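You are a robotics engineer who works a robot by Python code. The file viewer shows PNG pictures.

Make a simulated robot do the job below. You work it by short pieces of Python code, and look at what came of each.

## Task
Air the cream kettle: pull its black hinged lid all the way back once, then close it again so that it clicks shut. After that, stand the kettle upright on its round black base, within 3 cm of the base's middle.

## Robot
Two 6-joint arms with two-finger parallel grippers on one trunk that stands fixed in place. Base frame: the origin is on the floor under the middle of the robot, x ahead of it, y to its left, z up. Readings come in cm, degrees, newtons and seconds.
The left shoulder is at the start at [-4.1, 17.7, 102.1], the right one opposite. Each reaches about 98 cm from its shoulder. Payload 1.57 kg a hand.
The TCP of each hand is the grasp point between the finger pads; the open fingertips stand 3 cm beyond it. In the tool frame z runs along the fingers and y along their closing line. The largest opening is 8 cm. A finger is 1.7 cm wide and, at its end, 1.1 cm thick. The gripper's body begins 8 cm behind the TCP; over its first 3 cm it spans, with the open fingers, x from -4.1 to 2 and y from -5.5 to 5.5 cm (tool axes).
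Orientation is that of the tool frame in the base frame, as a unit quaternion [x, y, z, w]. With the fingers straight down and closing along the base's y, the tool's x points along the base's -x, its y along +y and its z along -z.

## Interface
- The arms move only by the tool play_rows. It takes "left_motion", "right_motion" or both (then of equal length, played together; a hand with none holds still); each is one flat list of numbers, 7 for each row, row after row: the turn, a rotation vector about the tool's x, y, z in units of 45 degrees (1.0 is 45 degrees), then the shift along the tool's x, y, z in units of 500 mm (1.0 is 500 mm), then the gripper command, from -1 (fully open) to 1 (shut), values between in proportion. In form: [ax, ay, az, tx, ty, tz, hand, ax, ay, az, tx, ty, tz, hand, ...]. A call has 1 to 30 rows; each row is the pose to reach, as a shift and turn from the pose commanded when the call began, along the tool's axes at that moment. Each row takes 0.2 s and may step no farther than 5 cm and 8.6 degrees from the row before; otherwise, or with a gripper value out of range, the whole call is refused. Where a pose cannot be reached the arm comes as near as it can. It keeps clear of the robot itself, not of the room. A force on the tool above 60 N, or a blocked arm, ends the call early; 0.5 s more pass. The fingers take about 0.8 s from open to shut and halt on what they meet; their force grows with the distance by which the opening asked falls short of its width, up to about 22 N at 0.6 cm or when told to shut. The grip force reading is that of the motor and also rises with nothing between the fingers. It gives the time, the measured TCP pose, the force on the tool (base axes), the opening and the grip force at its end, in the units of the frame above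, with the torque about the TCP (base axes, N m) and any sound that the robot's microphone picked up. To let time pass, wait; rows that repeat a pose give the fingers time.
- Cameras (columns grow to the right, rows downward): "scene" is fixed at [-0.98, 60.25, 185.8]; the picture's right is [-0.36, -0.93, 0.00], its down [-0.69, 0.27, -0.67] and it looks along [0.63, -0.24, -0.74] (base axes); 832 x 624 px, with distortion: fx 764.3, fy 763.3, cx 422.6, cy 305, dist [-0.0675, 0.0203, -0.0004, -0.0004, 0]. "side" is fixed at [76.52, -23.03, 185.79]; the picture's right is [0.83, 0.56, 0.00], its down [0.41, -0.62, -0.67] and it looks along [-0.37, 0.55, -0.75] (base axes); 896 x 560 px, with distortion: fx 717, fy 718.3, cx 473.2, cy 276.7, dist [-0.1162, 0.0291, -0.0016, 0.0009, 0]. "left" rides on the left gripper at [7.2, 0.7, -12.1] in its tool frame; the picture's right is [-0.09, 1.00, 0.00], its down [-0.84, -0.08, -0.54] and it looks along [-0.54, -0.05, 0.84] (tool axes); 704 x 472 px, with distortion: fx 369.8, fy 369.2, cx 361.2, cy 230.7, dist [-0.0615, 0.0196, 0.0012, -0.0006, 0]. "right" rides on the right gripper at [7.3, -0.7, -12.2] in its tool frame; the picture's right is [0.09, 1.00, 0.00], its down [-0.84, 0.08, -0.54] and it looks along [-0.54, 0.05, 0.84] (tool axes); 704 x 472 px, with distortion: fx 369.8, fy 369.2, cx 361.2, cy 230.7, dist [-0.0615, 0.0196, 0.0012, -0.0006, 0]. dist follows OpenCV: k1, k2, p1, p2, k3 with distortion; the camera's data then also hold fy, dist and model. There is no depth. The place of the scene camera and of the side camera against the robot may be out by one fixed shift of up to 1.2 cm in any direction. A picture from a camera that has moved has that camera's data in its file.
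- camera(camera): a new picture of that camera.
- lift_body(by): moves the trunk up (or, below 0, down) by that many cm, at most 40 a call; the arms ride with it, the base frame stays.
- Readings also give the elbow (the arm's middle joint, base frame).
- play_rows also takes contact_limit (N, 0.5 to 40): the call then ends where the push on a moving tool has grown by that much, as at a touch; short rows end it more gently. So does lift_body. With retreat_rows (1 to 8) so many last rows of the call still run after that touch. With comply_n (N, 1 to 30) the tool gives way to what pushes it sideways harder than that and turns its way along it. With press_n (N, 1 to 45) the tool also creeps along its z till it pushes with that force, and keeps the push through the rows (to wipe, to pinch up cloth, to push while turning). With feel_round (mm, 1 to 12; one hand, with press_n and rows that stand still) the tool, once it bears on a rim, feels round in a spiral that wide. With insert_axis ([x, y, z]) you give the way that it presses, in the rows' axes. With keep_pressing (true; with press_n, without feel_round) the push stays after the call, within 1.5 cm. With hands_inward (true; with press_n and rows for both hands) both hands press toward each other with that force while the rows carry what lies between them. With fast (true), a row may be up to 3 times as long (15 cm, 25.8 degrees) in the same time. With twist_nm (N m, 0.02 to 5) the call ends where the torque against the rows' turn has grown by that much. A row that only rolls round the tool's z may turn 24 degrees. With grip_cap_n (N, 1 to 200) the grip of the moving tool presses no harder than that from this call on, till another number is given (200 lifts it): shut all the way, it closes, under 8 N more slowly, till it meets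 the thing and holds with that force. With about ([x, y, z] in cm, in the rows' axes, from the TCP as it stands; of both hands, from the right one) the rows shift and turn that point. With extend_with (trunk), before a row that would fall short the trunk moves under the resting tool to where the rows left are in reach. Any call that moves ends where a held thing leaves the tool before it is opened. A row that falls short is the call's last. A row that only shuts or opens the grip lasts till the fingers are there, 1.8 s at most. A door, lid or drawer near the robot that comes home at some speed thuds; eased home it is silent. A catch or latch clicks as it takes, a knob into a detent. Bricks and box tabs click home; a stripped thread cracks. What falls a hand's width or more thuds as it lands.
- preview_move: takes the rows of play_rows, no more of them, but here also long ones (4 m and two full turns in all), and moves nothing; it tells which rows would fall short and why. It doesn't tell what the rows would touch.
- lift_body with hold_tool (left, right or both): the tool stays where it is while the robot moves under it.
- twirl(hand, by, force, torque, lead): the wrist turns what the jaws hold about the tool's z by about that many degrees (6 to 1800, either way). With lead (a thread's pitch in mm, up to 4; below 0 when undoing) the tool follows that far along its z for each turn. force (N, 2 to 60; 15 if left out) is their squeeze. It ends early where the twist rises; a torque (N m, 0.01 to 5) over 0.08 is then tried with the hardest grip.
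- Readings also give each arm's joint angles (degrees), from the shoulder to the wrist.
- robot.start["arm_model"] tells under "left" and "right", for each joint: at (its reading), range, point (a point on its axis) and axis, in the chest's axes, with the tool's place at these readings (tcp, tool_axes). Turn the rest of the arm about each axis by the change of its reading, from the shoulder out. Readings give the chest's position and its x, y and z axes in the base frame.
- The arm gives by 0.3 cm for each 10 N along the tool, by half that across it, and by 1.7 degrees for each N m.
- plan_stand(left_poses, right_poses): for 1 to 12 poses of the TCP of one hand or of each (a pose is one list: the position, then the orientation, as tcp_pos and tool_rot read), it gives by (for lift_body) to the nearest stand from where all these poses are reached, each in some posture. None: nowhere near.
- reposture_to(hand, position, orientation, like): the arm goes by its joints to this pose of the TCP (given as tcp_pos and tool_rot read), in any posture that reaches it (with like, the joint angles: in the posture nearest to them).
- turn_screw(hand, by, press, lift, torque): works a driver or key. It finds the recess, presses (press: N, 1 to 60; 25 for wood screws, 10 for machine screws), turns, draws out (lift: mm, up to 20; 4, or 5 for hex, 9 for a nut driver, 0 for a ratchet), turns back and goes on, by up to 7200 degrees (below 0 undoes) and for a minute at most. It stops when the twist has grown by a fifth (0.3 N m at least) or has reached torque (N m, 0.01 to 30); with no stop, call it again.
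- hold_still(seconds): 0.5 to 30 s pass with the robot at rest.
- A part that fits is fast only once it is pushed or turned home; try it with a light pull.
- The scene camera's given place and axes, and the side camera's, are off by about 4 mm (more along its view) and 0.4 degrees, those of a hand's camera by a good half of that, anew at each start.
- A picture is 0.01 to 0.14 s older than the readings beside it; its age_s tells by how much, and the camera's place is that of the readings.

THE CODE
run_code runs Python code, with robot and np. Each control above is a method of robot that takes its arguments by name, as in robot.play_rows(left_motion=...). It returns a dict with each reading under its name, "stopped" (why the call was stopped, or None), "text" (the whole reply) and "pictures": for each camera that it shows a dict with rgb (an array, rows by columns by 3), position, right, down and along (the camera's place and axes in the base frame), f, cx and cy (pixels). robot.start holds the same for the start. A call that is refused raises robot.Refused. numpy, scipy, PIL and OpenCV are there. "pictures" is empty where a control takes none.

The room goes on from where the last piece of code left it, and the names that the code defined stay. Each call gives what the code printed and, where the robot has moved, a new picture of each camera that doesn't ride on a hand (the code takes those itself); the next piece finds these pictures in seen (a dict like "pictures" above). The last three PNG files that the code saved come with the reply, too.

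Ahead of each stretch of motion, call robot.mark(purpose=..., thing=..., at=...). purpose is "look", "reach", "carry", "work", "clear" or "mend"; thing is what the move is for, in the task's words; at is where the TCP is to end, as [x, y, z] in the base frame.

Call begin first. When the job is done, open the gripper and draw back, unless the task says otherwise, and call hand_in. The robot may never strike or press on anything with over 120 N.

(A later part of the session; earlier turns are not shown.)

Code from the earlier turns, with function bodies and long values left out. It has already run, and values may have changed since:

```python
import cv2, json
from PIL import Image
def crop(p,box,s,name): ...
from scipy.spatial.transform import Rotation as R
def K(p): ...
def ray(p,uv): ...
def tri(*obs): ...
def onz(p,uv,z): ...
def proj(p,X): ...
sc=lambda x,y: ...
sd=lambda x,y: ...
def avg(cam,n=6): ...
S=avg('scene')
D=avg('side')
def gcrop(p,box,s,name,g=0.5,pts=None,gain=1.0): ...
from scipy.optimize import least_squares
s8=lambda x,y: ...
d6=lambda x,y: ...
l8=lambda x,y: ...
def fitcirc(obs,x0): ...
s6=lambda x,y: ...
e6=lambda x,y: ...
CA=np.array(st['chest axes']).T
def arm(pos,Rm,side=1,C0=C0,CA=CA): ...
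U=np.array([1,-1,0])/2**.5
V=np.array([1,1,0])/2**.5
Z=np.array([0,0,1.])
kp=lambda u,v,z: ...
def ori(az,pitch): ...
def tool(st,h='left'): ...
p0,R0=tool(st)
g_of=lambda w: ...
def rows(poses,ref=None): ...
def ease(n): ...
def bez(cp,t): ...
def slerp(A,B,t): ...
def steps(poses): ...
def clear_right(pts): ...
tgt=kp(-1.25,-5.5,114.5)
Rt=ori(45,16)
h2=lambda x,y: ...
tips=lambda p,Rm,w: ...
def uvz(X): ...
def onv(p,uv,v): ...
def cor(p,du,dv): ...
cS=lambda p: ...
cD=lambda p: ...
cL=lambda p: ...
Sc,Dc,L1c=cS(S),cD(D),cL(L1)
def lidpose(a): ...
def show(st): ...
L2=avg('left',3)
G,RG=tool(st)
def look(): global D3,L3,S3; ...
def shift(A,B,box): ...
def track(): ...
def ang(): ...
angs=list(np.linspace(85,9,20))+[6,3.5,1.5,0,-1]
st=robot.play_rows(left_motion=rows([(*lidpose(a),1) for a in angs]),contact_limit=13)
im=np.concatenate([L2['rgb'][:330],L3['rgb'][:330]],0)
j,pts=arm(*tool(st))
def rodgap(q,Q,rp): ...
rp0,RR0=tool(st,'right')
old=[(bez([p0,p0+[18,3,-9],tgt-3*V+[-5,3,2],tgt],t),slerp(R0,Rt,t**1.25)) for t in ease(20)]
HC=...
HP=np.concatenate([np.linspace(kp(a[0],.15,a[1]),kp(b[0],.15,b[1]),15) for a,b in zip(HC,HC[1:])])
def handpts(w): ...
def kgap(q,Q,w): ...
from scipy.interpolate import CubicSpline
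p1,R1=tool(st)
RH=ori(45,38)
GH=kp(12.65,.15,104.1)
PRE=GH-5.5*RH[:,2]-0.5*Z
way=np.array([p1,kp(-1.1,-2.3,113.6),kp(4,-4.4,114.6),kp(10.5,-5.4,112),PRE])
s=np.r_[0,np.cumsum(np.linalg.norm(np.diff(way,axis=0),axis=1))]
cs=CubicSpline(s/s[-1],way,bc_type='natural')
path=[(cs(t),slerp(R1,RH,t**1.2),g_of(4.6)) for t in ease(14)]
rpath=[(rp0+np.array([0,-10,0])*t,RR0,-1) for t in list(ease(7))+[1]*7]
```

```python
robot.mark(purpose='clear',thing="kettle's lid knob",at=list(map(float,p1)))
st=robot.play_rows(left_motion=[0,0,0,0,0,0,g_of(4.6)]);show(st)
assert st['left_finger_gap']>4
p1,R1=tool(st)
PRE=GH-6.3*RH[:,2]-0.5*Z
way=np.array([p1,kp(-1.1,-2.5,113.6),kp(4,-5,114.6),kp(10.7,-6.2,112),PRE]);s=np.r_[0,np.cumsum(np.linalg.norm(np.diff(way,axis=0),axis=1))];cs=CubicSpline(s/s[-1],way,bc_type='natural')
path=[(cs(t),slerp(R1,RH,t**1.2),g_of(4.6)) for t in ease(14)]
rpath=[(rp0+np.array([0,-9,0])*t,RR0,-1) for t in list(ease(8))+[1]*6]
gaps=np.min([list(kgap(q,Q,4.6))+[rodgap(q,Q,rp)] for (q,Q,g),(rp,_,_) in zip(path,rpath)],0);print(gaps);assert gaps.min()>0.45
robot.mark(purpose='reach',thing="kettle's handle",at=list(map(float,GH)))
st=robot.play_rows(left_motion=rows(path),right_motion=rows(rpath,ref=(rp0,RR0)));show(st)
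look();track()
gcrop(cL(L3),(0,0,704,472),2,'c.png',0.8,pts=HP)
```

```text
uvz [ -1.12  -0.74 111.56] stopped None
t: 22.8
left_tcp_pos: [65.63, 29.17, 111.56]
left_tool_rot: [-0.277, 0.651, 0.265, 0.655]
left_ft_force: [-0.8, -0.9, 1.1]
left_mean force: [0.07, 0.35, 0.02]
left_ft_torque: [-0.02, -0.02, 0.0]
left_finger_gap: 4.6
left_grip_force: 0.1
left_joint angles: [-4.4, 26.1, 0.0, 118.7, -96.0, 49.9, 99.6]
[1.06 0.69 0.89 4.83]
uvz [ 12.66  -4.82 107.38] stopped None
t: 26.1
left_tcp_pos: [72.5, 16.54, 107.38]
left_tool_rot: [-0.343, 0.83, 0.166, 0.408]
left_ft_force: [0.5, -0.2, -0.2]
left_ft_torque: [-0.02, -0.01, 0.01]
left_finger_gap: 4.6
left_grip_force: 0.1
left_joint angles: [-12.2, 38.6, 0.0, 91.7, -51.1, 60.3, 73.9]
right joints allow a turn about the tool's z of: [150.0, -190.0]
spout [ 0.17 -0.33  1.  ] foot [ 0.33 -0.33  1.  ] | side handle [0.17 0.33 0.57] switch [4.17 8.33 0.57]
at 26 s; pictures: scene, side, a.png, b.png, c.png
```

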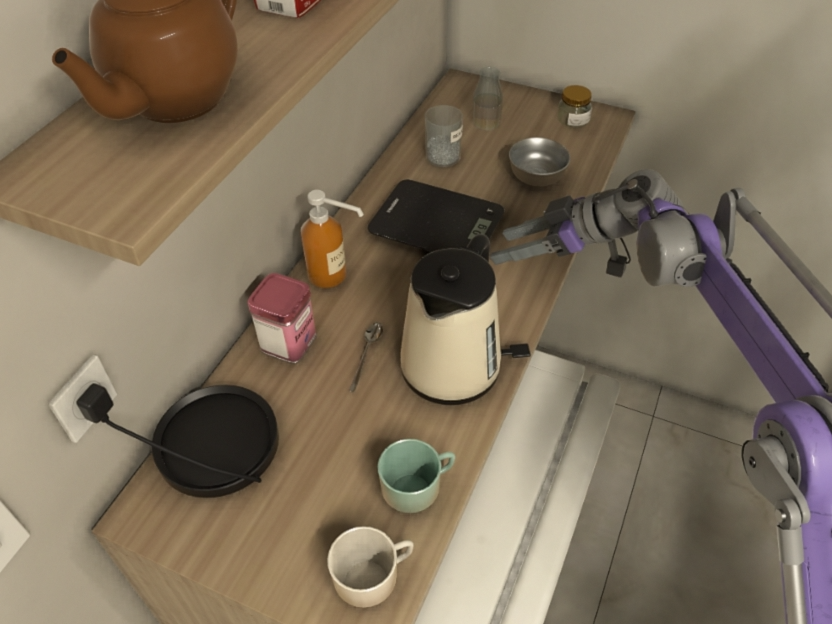

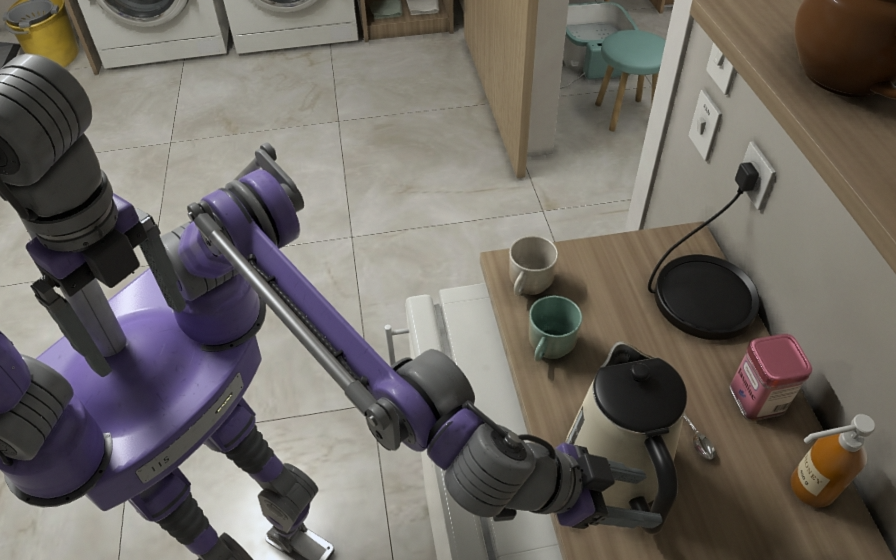

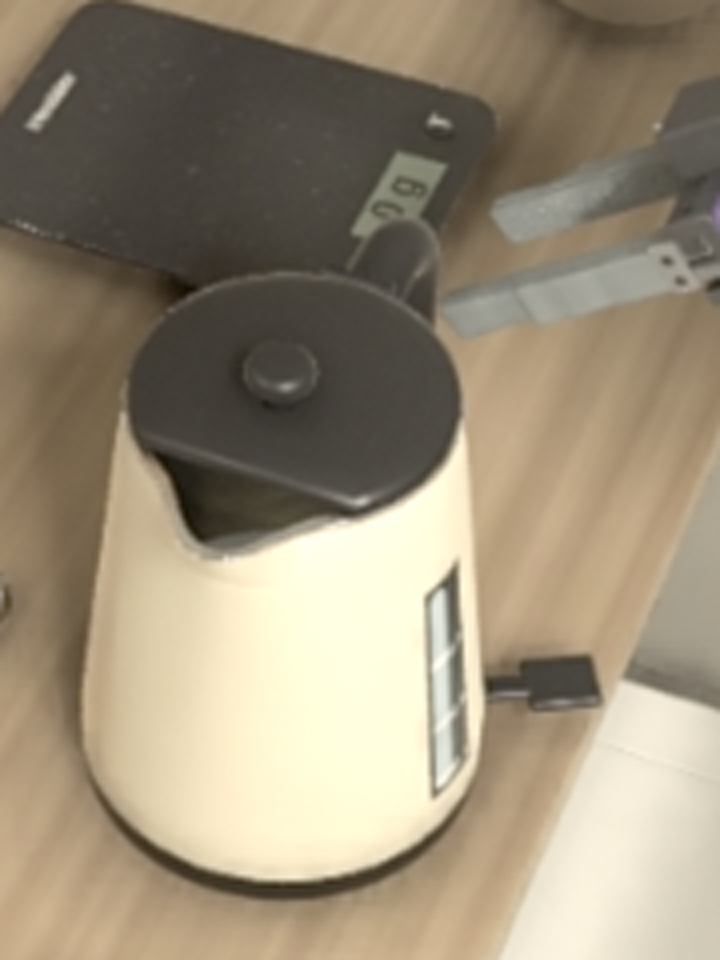

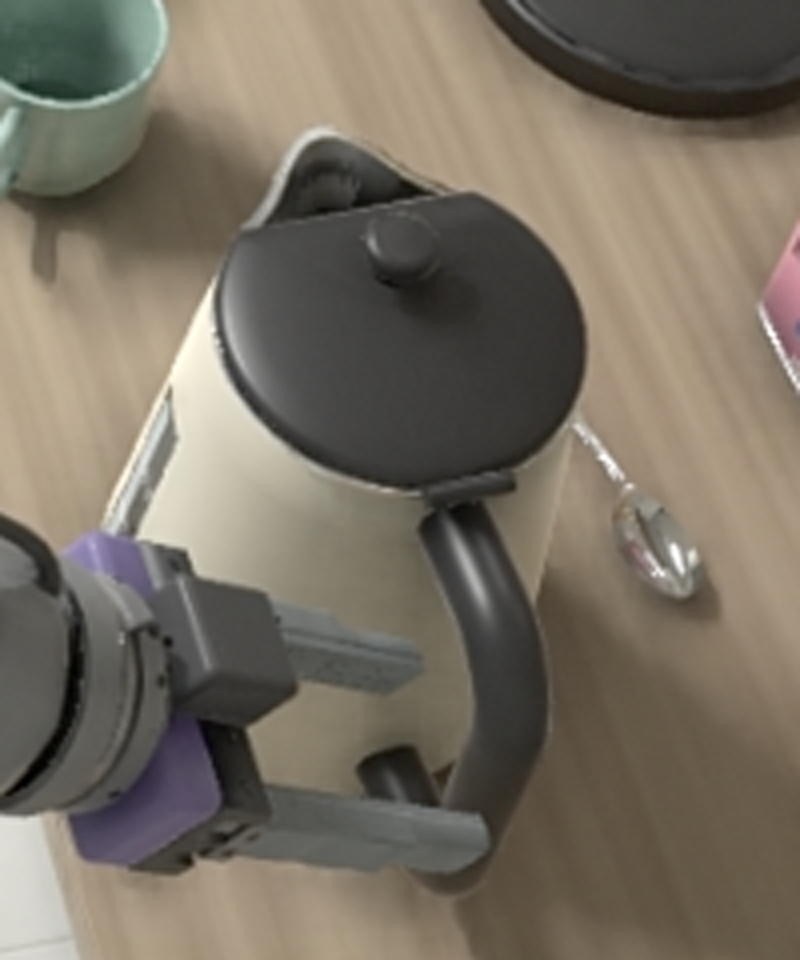

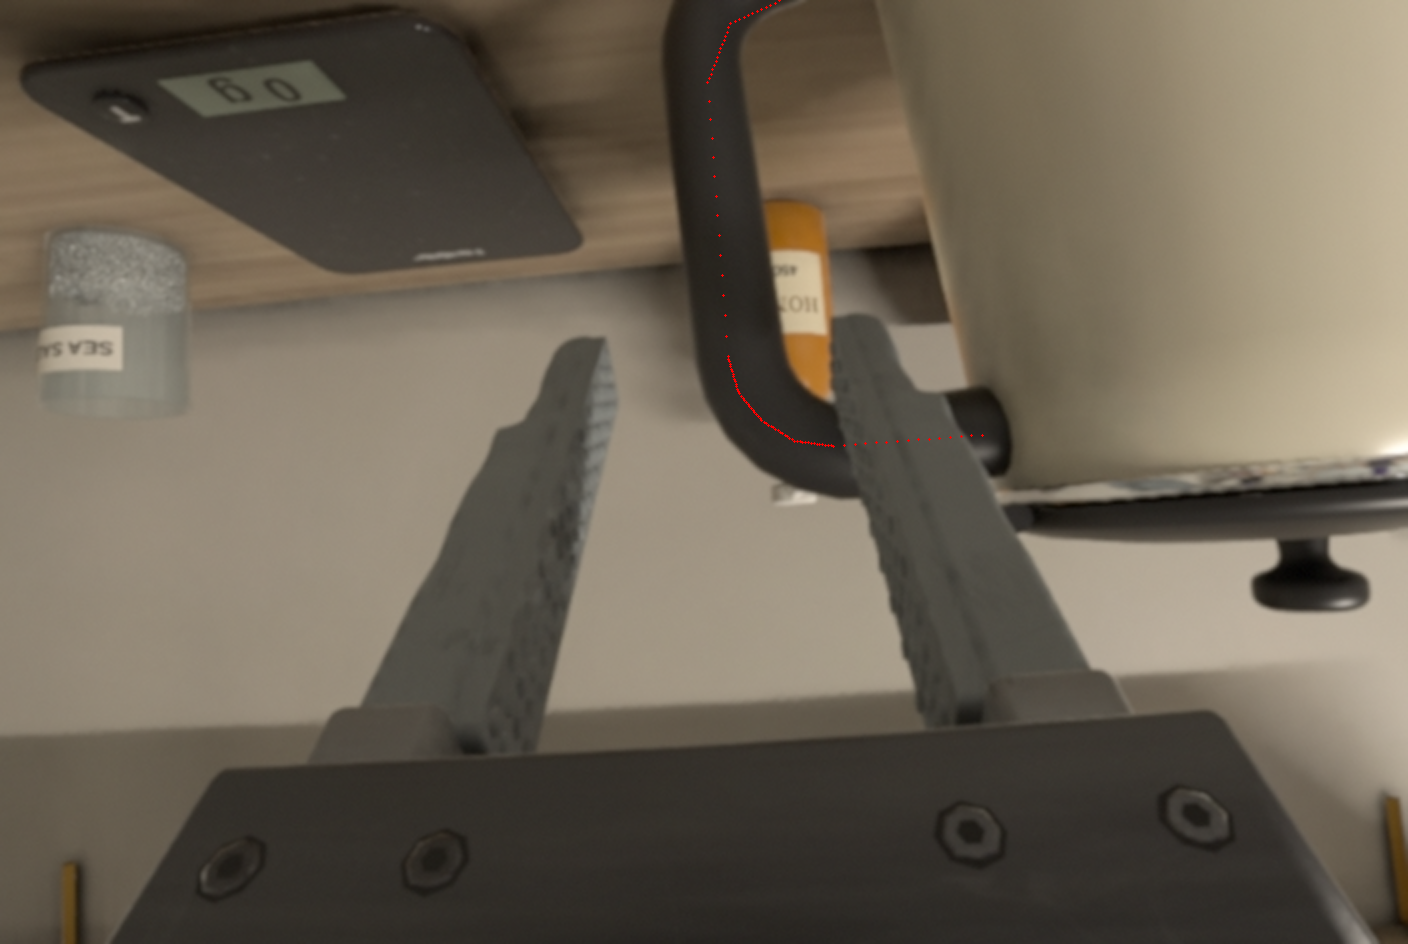

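```python
Lh=cL(L3);Lpre=L3;Spre,Dpre=S3,D3
for q in [(694,340),(780,335),(787,362),(803,388),(830,401),(845,498),(680,220),(765,210),(665,60),(741,55),(950,320)]: print(q,onv(Lh,h2(*q),.15))
print('knob',shift(S,S3,(438,262,462,284)),shift(D,D3,(628,360,654,384)))
GH=kp(12.5,.3,104.0)
p1,R1=tool(st)
path=[(bez([p1,GH-0.8*RH[:,2]-0.55*Z,GH],t),RH,g_of(4.6-0.9*t*t)) for t in ease(7)]
print(np.min([kgap(q,Q,4.2) for q,Q,g in path],0))
st=robot.play_rows(left_motion=rows(path));show(st)
assert st['stopped'] is None and np.linalg.norm(st['left_ft_force'])<4
st=robot.play_rows(left_motion=[0,0,0,0,0,0,1]);show(st)
look();track()
```

```text
(694, 340) [ 13.5    0.15 104.24]
(780, 335) [ 11.24   0.15 104.29]
(787, 362) [ 11.12   0.15 105.03]
(803, 388) [ 10.76   0.15 105.74]
(830, 401) [ 10.09   0.15 106.14]
(845, 498) [  9.92   0.15 108.66]
(680, 220) [ 13.66   0.15 100.91]
(765, 210) [ 11.37   0.15 100.84]
(665, 60) [13.78  0.15 96.21]
(741, 55) [11.67  0.15 96.29]
(950, 320) [  6.81   0.15 104.25]
knob [ 0.33 -0.33  0.85] [0.33 0.5  0.84]
[0.39 1.61 7.65]
uvz [ 12.52  -0.   103.89] stopped None
t: 27.8
left_tcp_pos: [75.8, 20.05, 103.89]
left_tool_rot: [-0.344, 0.832, 0.166, 0.402]
left_ft_force: [-0.4, -0.2, 2.4]
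left_ft_torque: [-0.02, 0.01, 0.0]
left_finger_gap: 3.78
left_grip_force: 0.1
left_joint angles: [-8.5, 45.8, 0.0, 91.5, -49.0, 57.8, 70.6]
uvz [ 12.49   0.13 103.85] stopped None
t: 28.7
left_tcp_pos: [75.87, 20.16, 103.85]
left_tool_rot: [-0.346, 0.831, 0.164, 0.404]
left_ft_force: [-2.7, 2.1, 0.4]
left_mean force: [-1.56, 1.09, 0.28]
left_ft_torque: [-0.21, -0.2, 0.03]
left_finger_gap: 2.38
left_grip_force: 21.9
left_joint angles: [-8.3, 45.6, 0.0, 91.7, -48.9, 57.5, 70.9]
spout [ 1.   -1.33  0.99] foot [ 0.67 -1.    1.  ] | side handle [0.17 1.5  0.52] switch [7.17 9.   0.4 ]
at 29 s; pictures: scene, side, a.png, b.png, c.png
```

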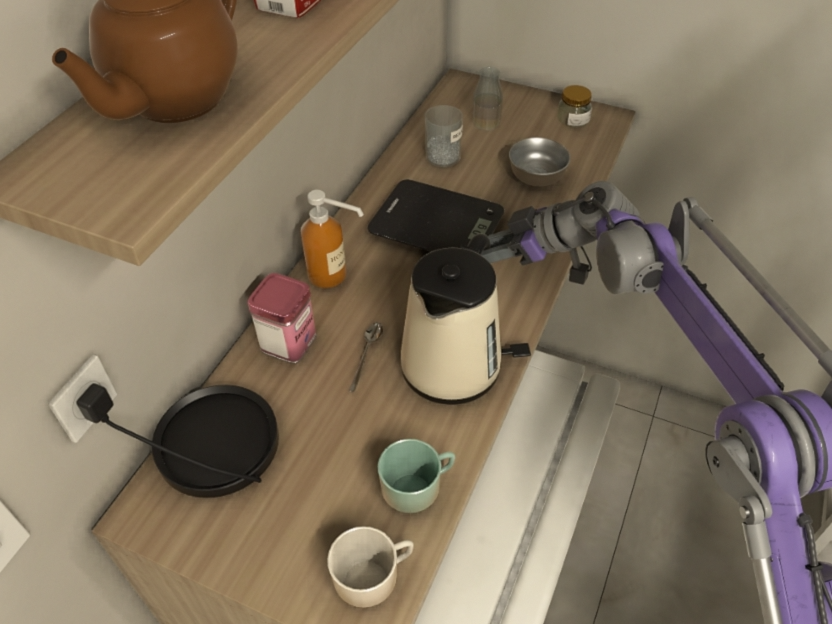

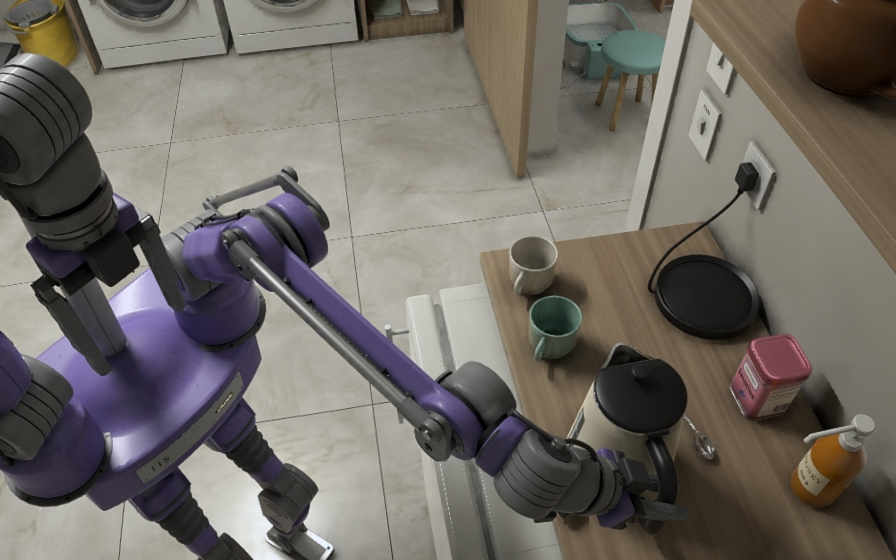

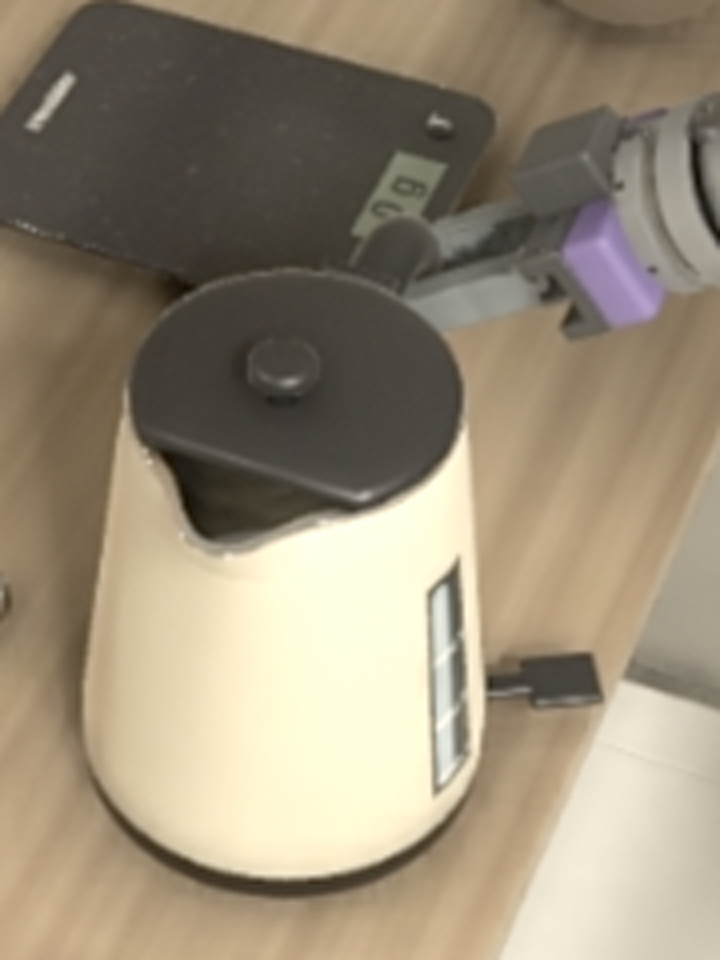

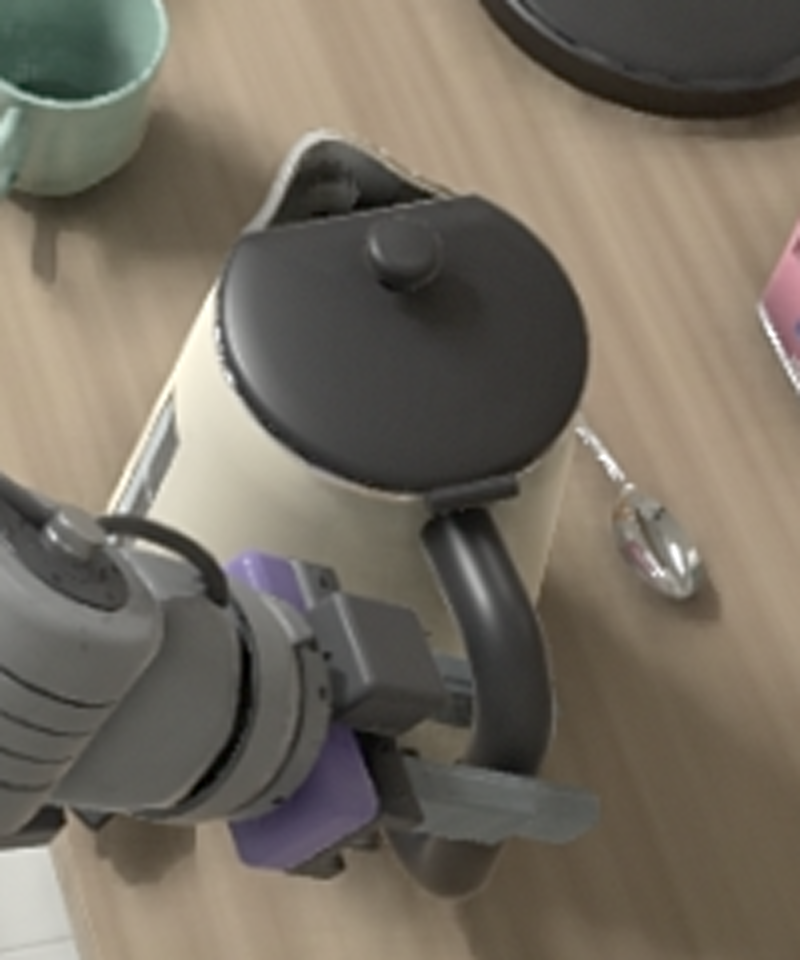

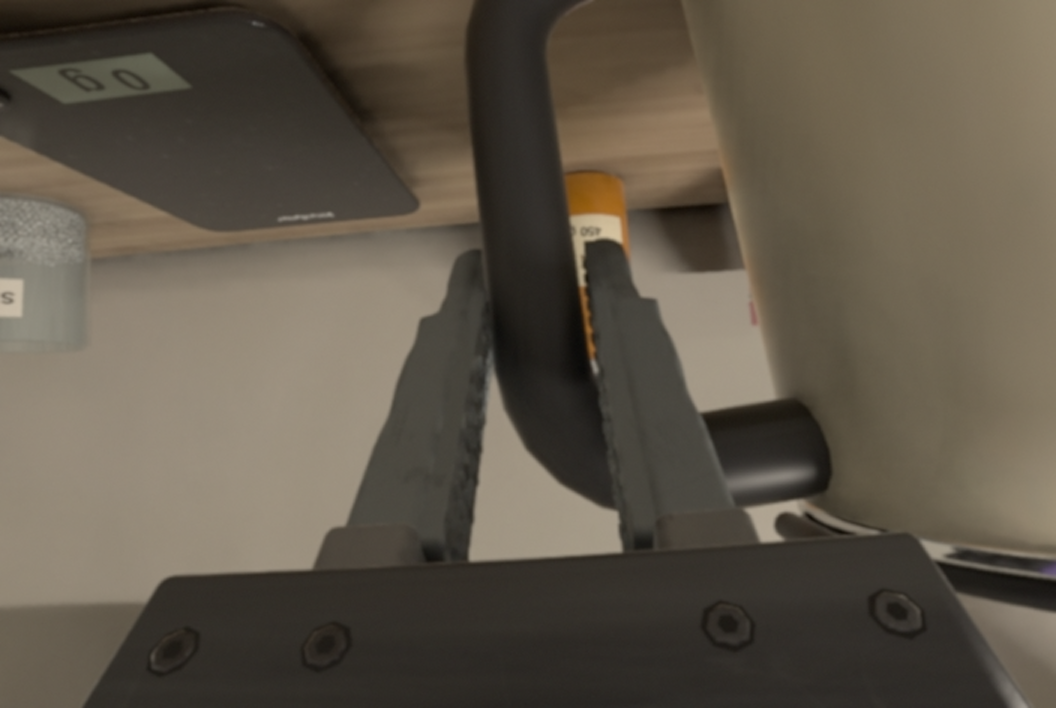

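```python
Lg=L3;pg,Rg=tool(st)
obs=[(Sc,s6(*q)) for q in [(135,510),(180,375),(290,250),(430,168),(580,150),(720,180),(830,265),(880,400),(450,778),(600,750)]]+[(Dc,e6(*q)) for q in [(175,275),(270,178),(400,148),(540,172),(660,240),(745,330),(777,430),(520,615),(240,500)]]
BC,e=fitcirc(obs,[66,66,92,9]);print(BC,e)
robot.mark(purpose='carry',thing="cream kettle",at=[float(BC[0]),float(BC[1]-12.2),105.0])
path=[(pg+t*(5*Z+0.5*V),R.from_rotvec(V*np.radians(2.5*min(1,3*t))).as_matrix()@Rg,1) for t in ease(8)]
st=robot.play_rows(left_motion=rows(path));show(st)
look()
```

```text
[66.53 66.14 91.32  8.93] 0.24391304002473113
uvz [ 12.81   0.84 108.8 ] stopped None
t: 30.7
left_tcp_pos: [76.6, 20.44, 108.8]
left_tool_rot: [-0.338, 0.835, 0.182, 0.395]
left_ft_force: [0.4, -0.6, -14.3]
left_ft_torque: [-0.8, -0.99, 0.05]
left_finger_gap: 2.98
left_grip_force: 21.9
left_joint angles: [-8.5, 47.5, 0.0, 81.0, -49.7, 59.1, 69.6]
at 31 s; pictures: scene, side, a.png, b.png, c.png
```

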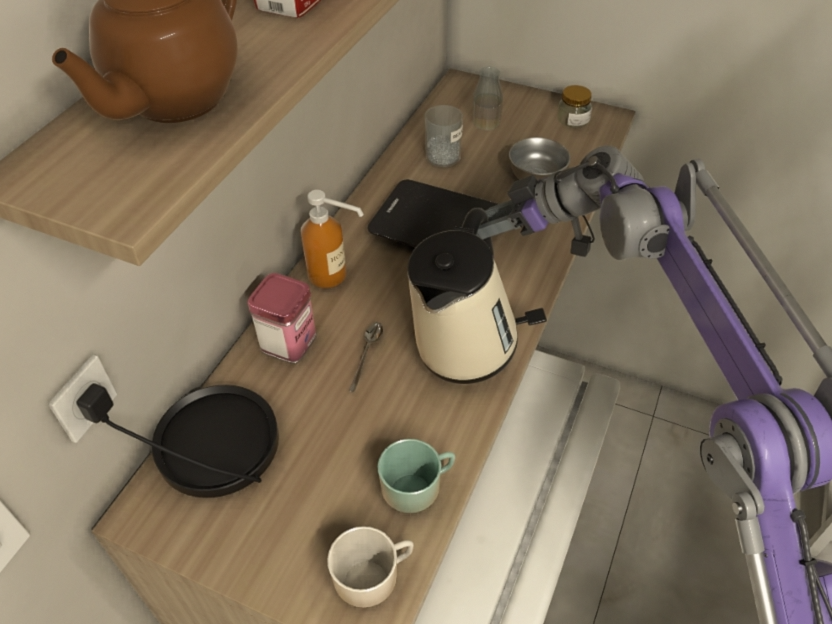

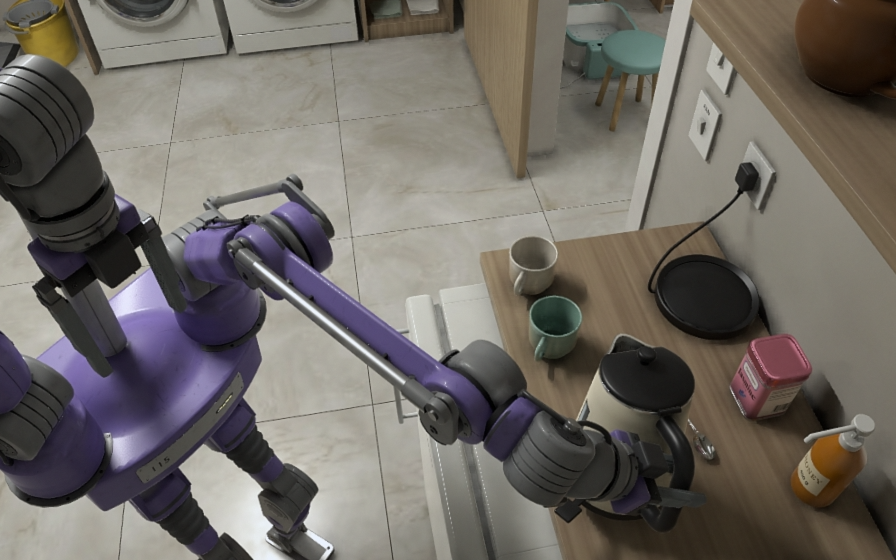

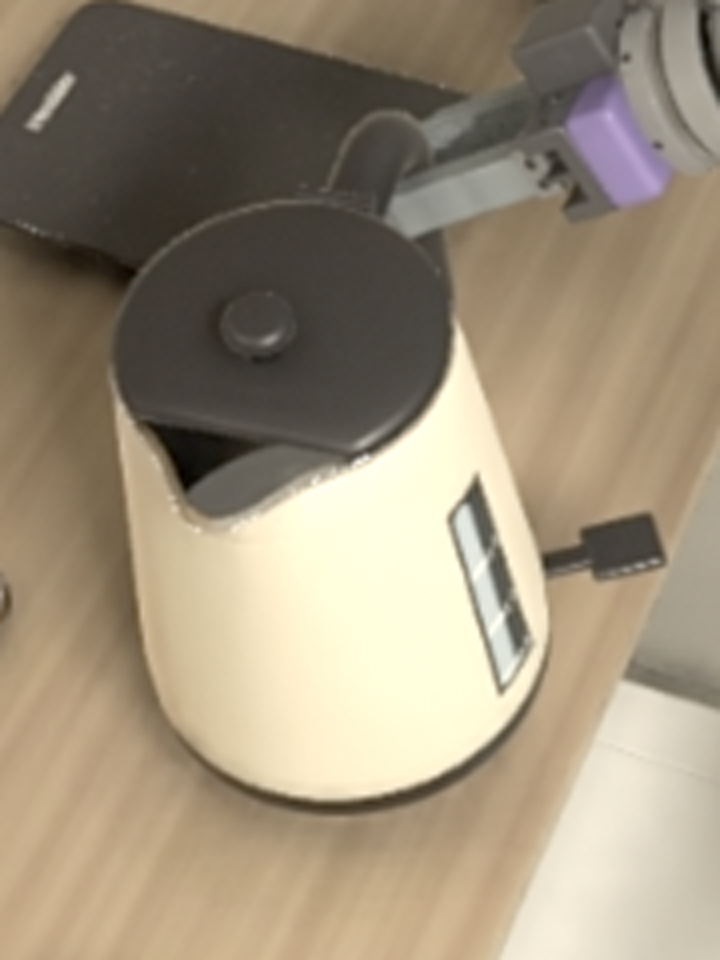

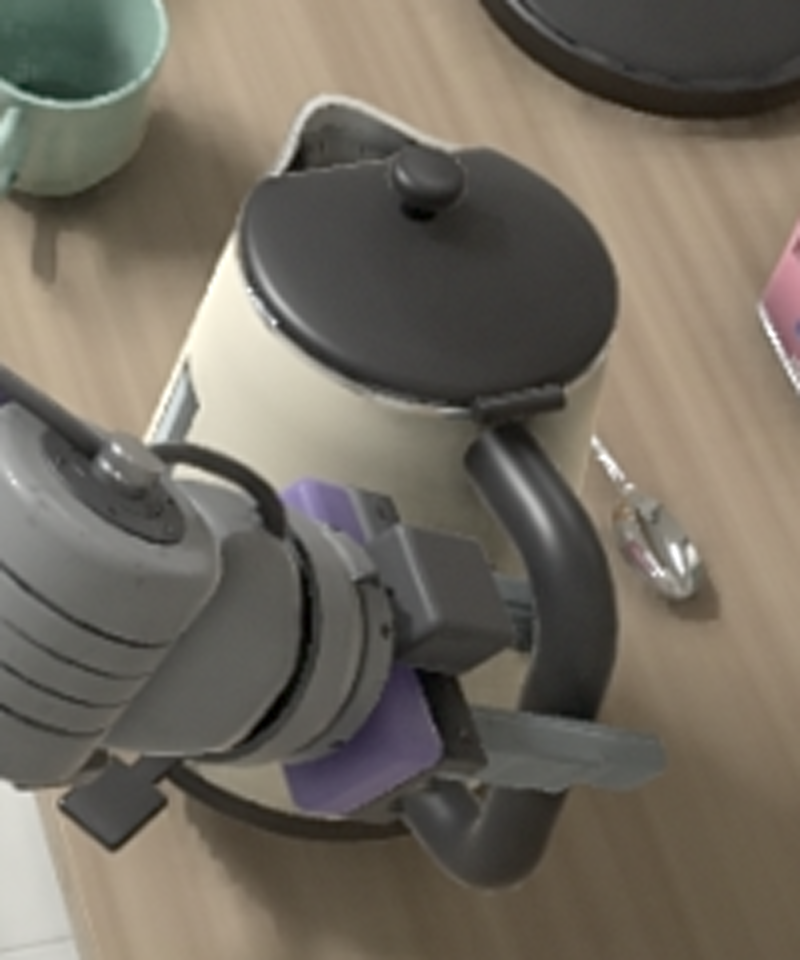

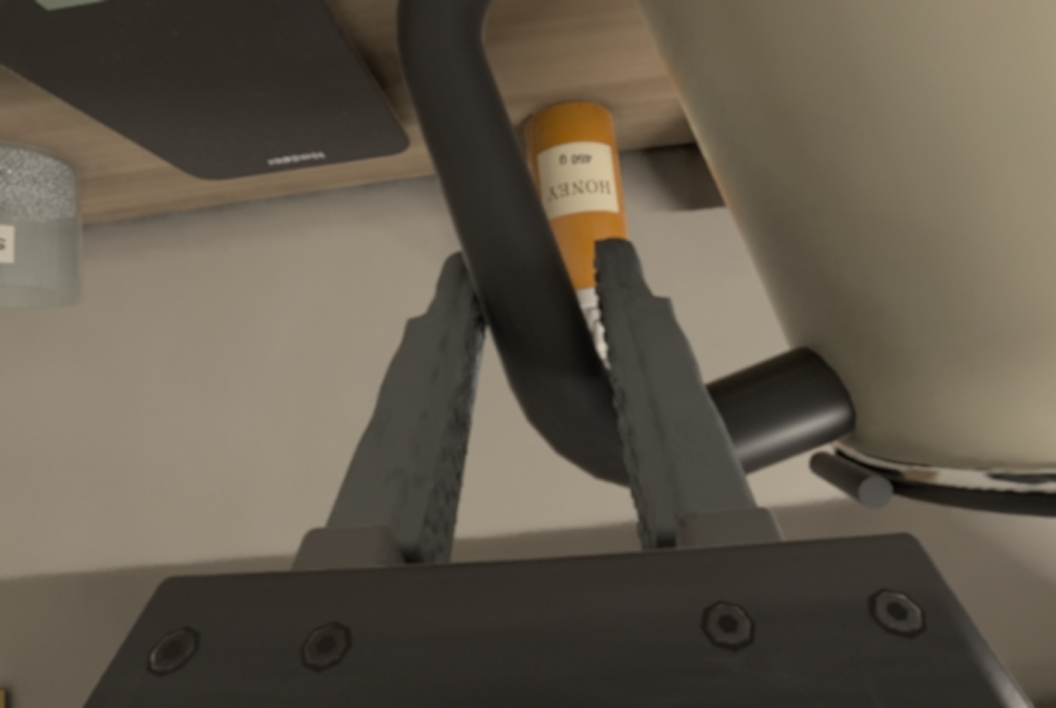

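```python
a4=lambda x,y:(380+(x+.5)/4-.5,180+(y+.5)/4-.5)
b4=lambda x,y:(540+(x+.5)/4-.5,310+(y+.5)/4-.5)
c15=lambda x,y:((x+.5)/1.5-.5,(y+.5)/1.5-.5)
obs=[(Sc,sc(*q)[1]) for q in [(170,850),(230,920),(310,962),(400,976),(500,960),(580,915),(635,850)]]+[(Dc,sd(*q)[1]) for q in [(170,730),(200,810),(300,915),(380,950),(470,960)]]
FT,e=fitcirc(obs,[67,29,90,7]);print('foot',FT,uvz(FT[:3]),e)
O=np.array([*kp(.17,.16,0)[:2],FT[2]])
M={'knob':tri((Sc,s8(438,424)),(Dc,d6(362,249)))[0],'spout':tri((Sc,sc(312,550)[1]),(Dc,sd(450,108)[1]))[0],
   'sw':tri((Sc,sc(752,700)[1]),(Dc,sd(170,915)[1]))[0],'hn':onz(Dc,d6(397,621),109.36),'hf':onz(Dc,d6(533,598),109.36)}
M={k:v-O for k,v in M.items()}
th=np.linspace(0,2*np.pi,360)
circ=lambda r,h:np.stack([r*np.cos(th),r*np.sin(th),h+0*th],1)
FOOT=circ(FT[3],0);LID=circ(5.88,109.53-O[2])
def fitk(pts,edges,x0):
    def f(x):
        Q=R.from_rotvec(x[3:]).as_matrix();o=[]
        for p,k,uv in pts: o+=list(proj(p,x[:3]+Q@M[k])[0]-uv)
        for p,Cc,uvs in edges:
            pr=proj(p,x[:3]+Cc@Q.T).astype(np.float32)
            o+=[cv2.pointPolygonTest(pr,(float(u),float(v)),True) for u,v in uvs]
        return np.array(o)
    r=least_squares(f,x0,jac=lambda x:np.stack([(f(x+d)-f(x-d))/(2*d.sum()) for d in np.diag([.02]*3+[.002]*3)],1));Q=R.from_rotvec(r.x[3:]).as_matrix()
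    print('foot centre',r.x[:3],'axis',Q[:,2],'tilt',np.degrees(np.arccos(Q[2,2])).round(1),'rot(u,v,z)',np.degrees([r.x[3:]@U,r.x[3:]@V,r.x[5]]),'res',np.abs(r.fun).max().round(2),'lowest',(r.x[:3]+FOOT@Q.T)[:,2].min().round(2))
    return r.x[:3],Q
kpos,kQ=fitk([(Sc,'knob',a4(258,322)),(Sc,'spout',a4(212,528)),(Sc,'sw',a4(622,542)),(Dc,'knob',b4(428,177)),(Dc,'spout',b4(322,99)),(Dc,'hn',b4(474,412)),(Dc,'hf',b4(564,396)),(Dc,'sw',b4(113,800))],
  [(Sc,FOOT,[a4(*q) for q in [(200,760),(265,802),(335,814),(430,792),(500,742),(540,685)]]),(Dc,FOOT,[b4(*q) for q in [(200,797),(270,830),(340,840)]]),(Sc,LID,[a4(*q) for q in [(114,350),(160,252),(290,200),(450,300),(410,412)]]),(Dc,LID,[b4(*q) for q in [(242,230),(300,345),(400,398),(619,295),(570,200)]])],np.r_[O+[2,-2,3],0,0,0])
Lc=robot.camera(camera='left')['pictures']['left'];print('creep',shift(L3,Lc,(530,290,610,345)),shift(L3,Lc,(260,20,345,120)))
# cable
for a,b in [((260,481),(650,290)),((170,452),(672,246)),((108,421),(738,197))]: print('cable',tri((Sc,a),(Dc,b)))
```

```text
foot [67.13 28.92 89.96  7.78] [ 0.12  0.14 89.96] 0.18206838709179607
foot centre [68.29 25.6  93.32] axis [-0.05  0.19  0.98] tilt 11.4 rot(u,v,z) [-6.13 -9.59  3.51] res 1.25 lowest 91.79
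creep [0. 0. 1.] [0. 0. 1.]
cable (array([57.51, 61.88, 90.05]), array([0.09, 0.09]))
cable (array([59.31, 70.26, 96.94]), array([2.69, 2.69]))
cable (array([ 64.48,  77.95, 103.7 ]), array([0.16, 0.16]))
at 31 s; pictures: none, as the robot has not moved
```

```python
TIN=np.array([onz(Sc,q,100.4) for q in [(248,303),(268,274),(311,286),(291,320)]]);print(TIN)
p1,R1=tool(st)
rel_p=kQ.T@(p1-kpos);rel_R=kQ.T@R1
hand=lambda kp_,kQ_:(kp_+kQ_@rel_p,kQ_@rel_R)
YAW=-24
QE=R.from_euler('z',YAW,degrees=True).as_matrix()
E=np.array([BC[0]-1.0,BC[1]-2.0,96.5])
n=26;path=[];kpath=[]
for t in ease(n):
    c=bez([kpos,kpos+[-1.5,5,9],E+[-1,-7,8],E],t)
    lev=min(1,t/0.45);lev=lev*(2-lev)
    Q=R.from_euler('z',YAW*t,degrees=True).as_matrix()@slerp(kQ,np.eye(3),lev)
    kpath.append((c,Q));path.append((*hand(c,Q),1))
print(steps(path))
for (q,Q,g),(c,_) in list(zip(path,kpath))[1::2]: print(c,q,arm(q,Q)[0])
print(robot.preview_move(left_motion=rows(path+[(*hand(np.array([BC[0],BC[1],90.5]),QE),1)]))['text'])
```

```text
[[ 81.69  56.28 100.4 ]
 [ 86.68  51.96 100.4 ]
 [ 81.68  46.34 100.4 ]
 [ 75.96  51.04 100.4 ]]
[2.7  2.05]
[68.22 25.87 93.77] [ 76.51  20.39 109.15] [ -8.53  47.49  80.62 -50.06  58.94  68.74]
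[68.   26.8  94.96] [ 76.22  20.51 110.06] [ -8.61  45.85  81.08 -51.36  58.3   66.97]
[67.65 28.7  96.59] [ 75.7   21.32 111.29] [ -8.1   42.91  82.23 -52.75  56.69  64.08]
[67.21 31.8  98.34] [ 74.93  23.32 112.6 ] [ -6.4   38.93  83.91 -53.47  53.64  60.13]
[66.7  36.11 99.88] [ 73.99  26.72 113.81] [ -3.11  34.65  85.55 -52.56  48.94  54.97]
[ 66.2   41.32 100.97] [ 73.    31.38 114.76] [  1.85  31.12  86.53 -48.88  42.94  48.05]
[ 65.77  46.93 101.43] [ 72.08  36.67 115.22] [  7.8   29.15  87.08 -41.87  36.71  38.54]
[ 65.46  52.3  101.22] [ 71.28  41.76 115.  ] [ 13.64  28.79  87.93 -32.15  31.51  26.45]
[ 65.31  56.88 100.4 ] [ 70.66  46.09 114.19] [ 18.64  29.68  89.14 -20.75  28.09  13.02]
[65.3  60.33 99.19] [ 70.24  49.35 112.98] [22.37 31.14 90.67 -9.97 26.43  0.65]
[65.38 62.57 97.91] [ 69.99  51.45 111.69] [24.79 32.58 92.27 -1.82 25.93 -8.63]
[65.49 63.77 96.9 ] [ 69.88  52.55 110.68] [ 26.08  33.59  93.54   3.04  25.9  -14.16]
[65.53 64.14 96.5 ] [ 69.84  52.89 110.29] [ 26.49  33.95  94.05   4.66  25.94 -16.  ]
every row is in reach
at 31 s; pictures: scene, side
```

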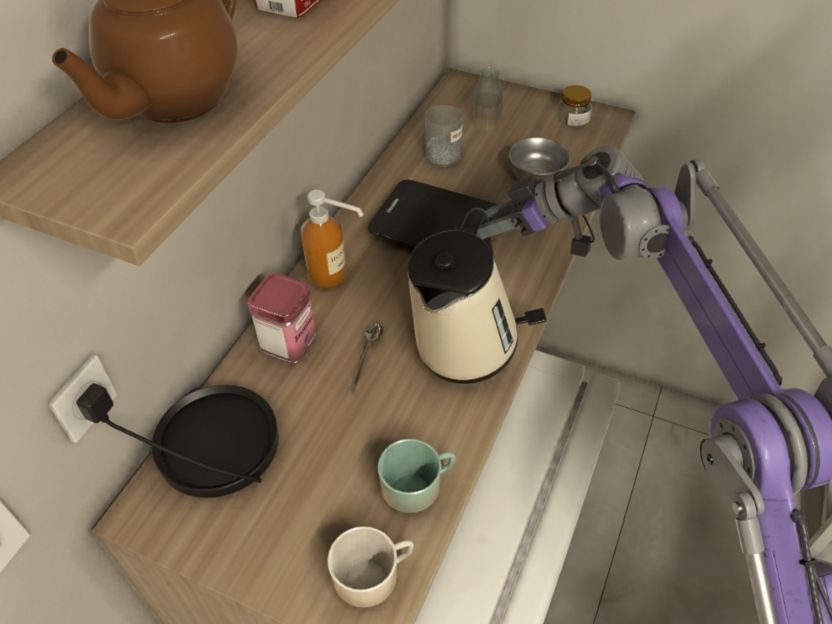

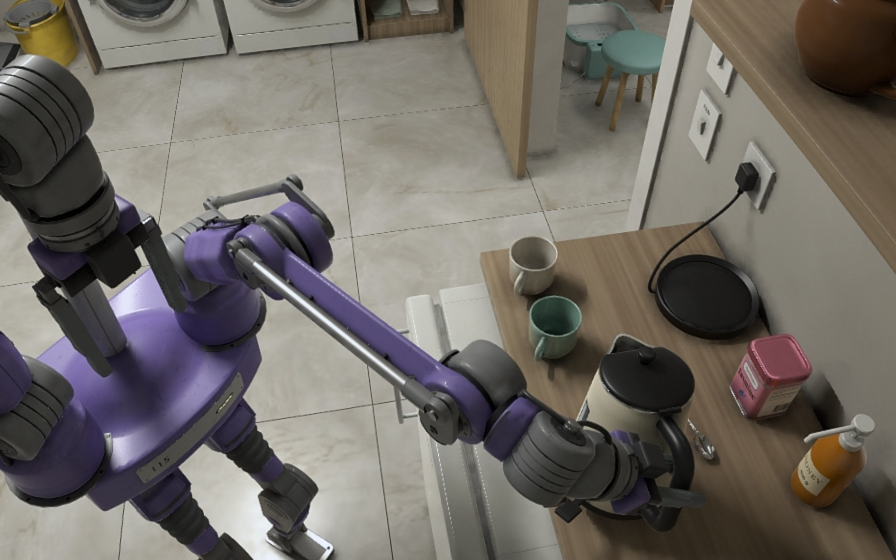

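```python
Llift=L3
st=robot.play_rows(left_motion=rows(path));show(st)
p1,R1=tool(st);kQ=R1@rel_R.T;kpos=p1-kQ@rel_p
def model(kpos,kQ): return kpos+np.concatenate([FOOT[::6],LID[::6],np.array(list(M.values()))])@kQ.T
def look2(ov=True):
    global S3,D3,L3
    S3=avg('scene',2);D3=avg('side',2);L3=avg('left',1)
    gcrop(S3,(70,260,350,520),4,'a.png',0.7,gain=1.4) if not ov else gcrop(cS(S3),(70,260,350,520),4,'a.png',0.7,gain=1.4,pts=model(kpos,kQ))
    gcrop(D3,(610,130,830,360),4,'b.png',0.7,gain=1.4) if not ov else gcrop(cD(D3),(610,130,830,360),4,'b.png',0.7,gain=1.4,pts=model(kpos,kQ))
    gcrop(L3,(0,0,704,472),1.5,'c.png',0.8)
look2()
```

```text
uvz [-15.22  18.87 110.6 ] stopped None
t: 37.0
left_tcp_pos: [69.53, 53.01, 110.6]
left_tool_rot: [-0.088, 0.869, 0.17, 0.456]
left_ft_force: [0.0, -0.1, -14.2]
left_ft_torque: [-1.27, -0.69, -0.05]
left_finger_gap: 3.13
left_grip_force: 22.0
left_joint angles: [26.4, 33.2, 0.0, 93.8, 3.8, 25.9, -15.8]
at 37 s; pictures: scene, side, a.png, b.png, c.png
```

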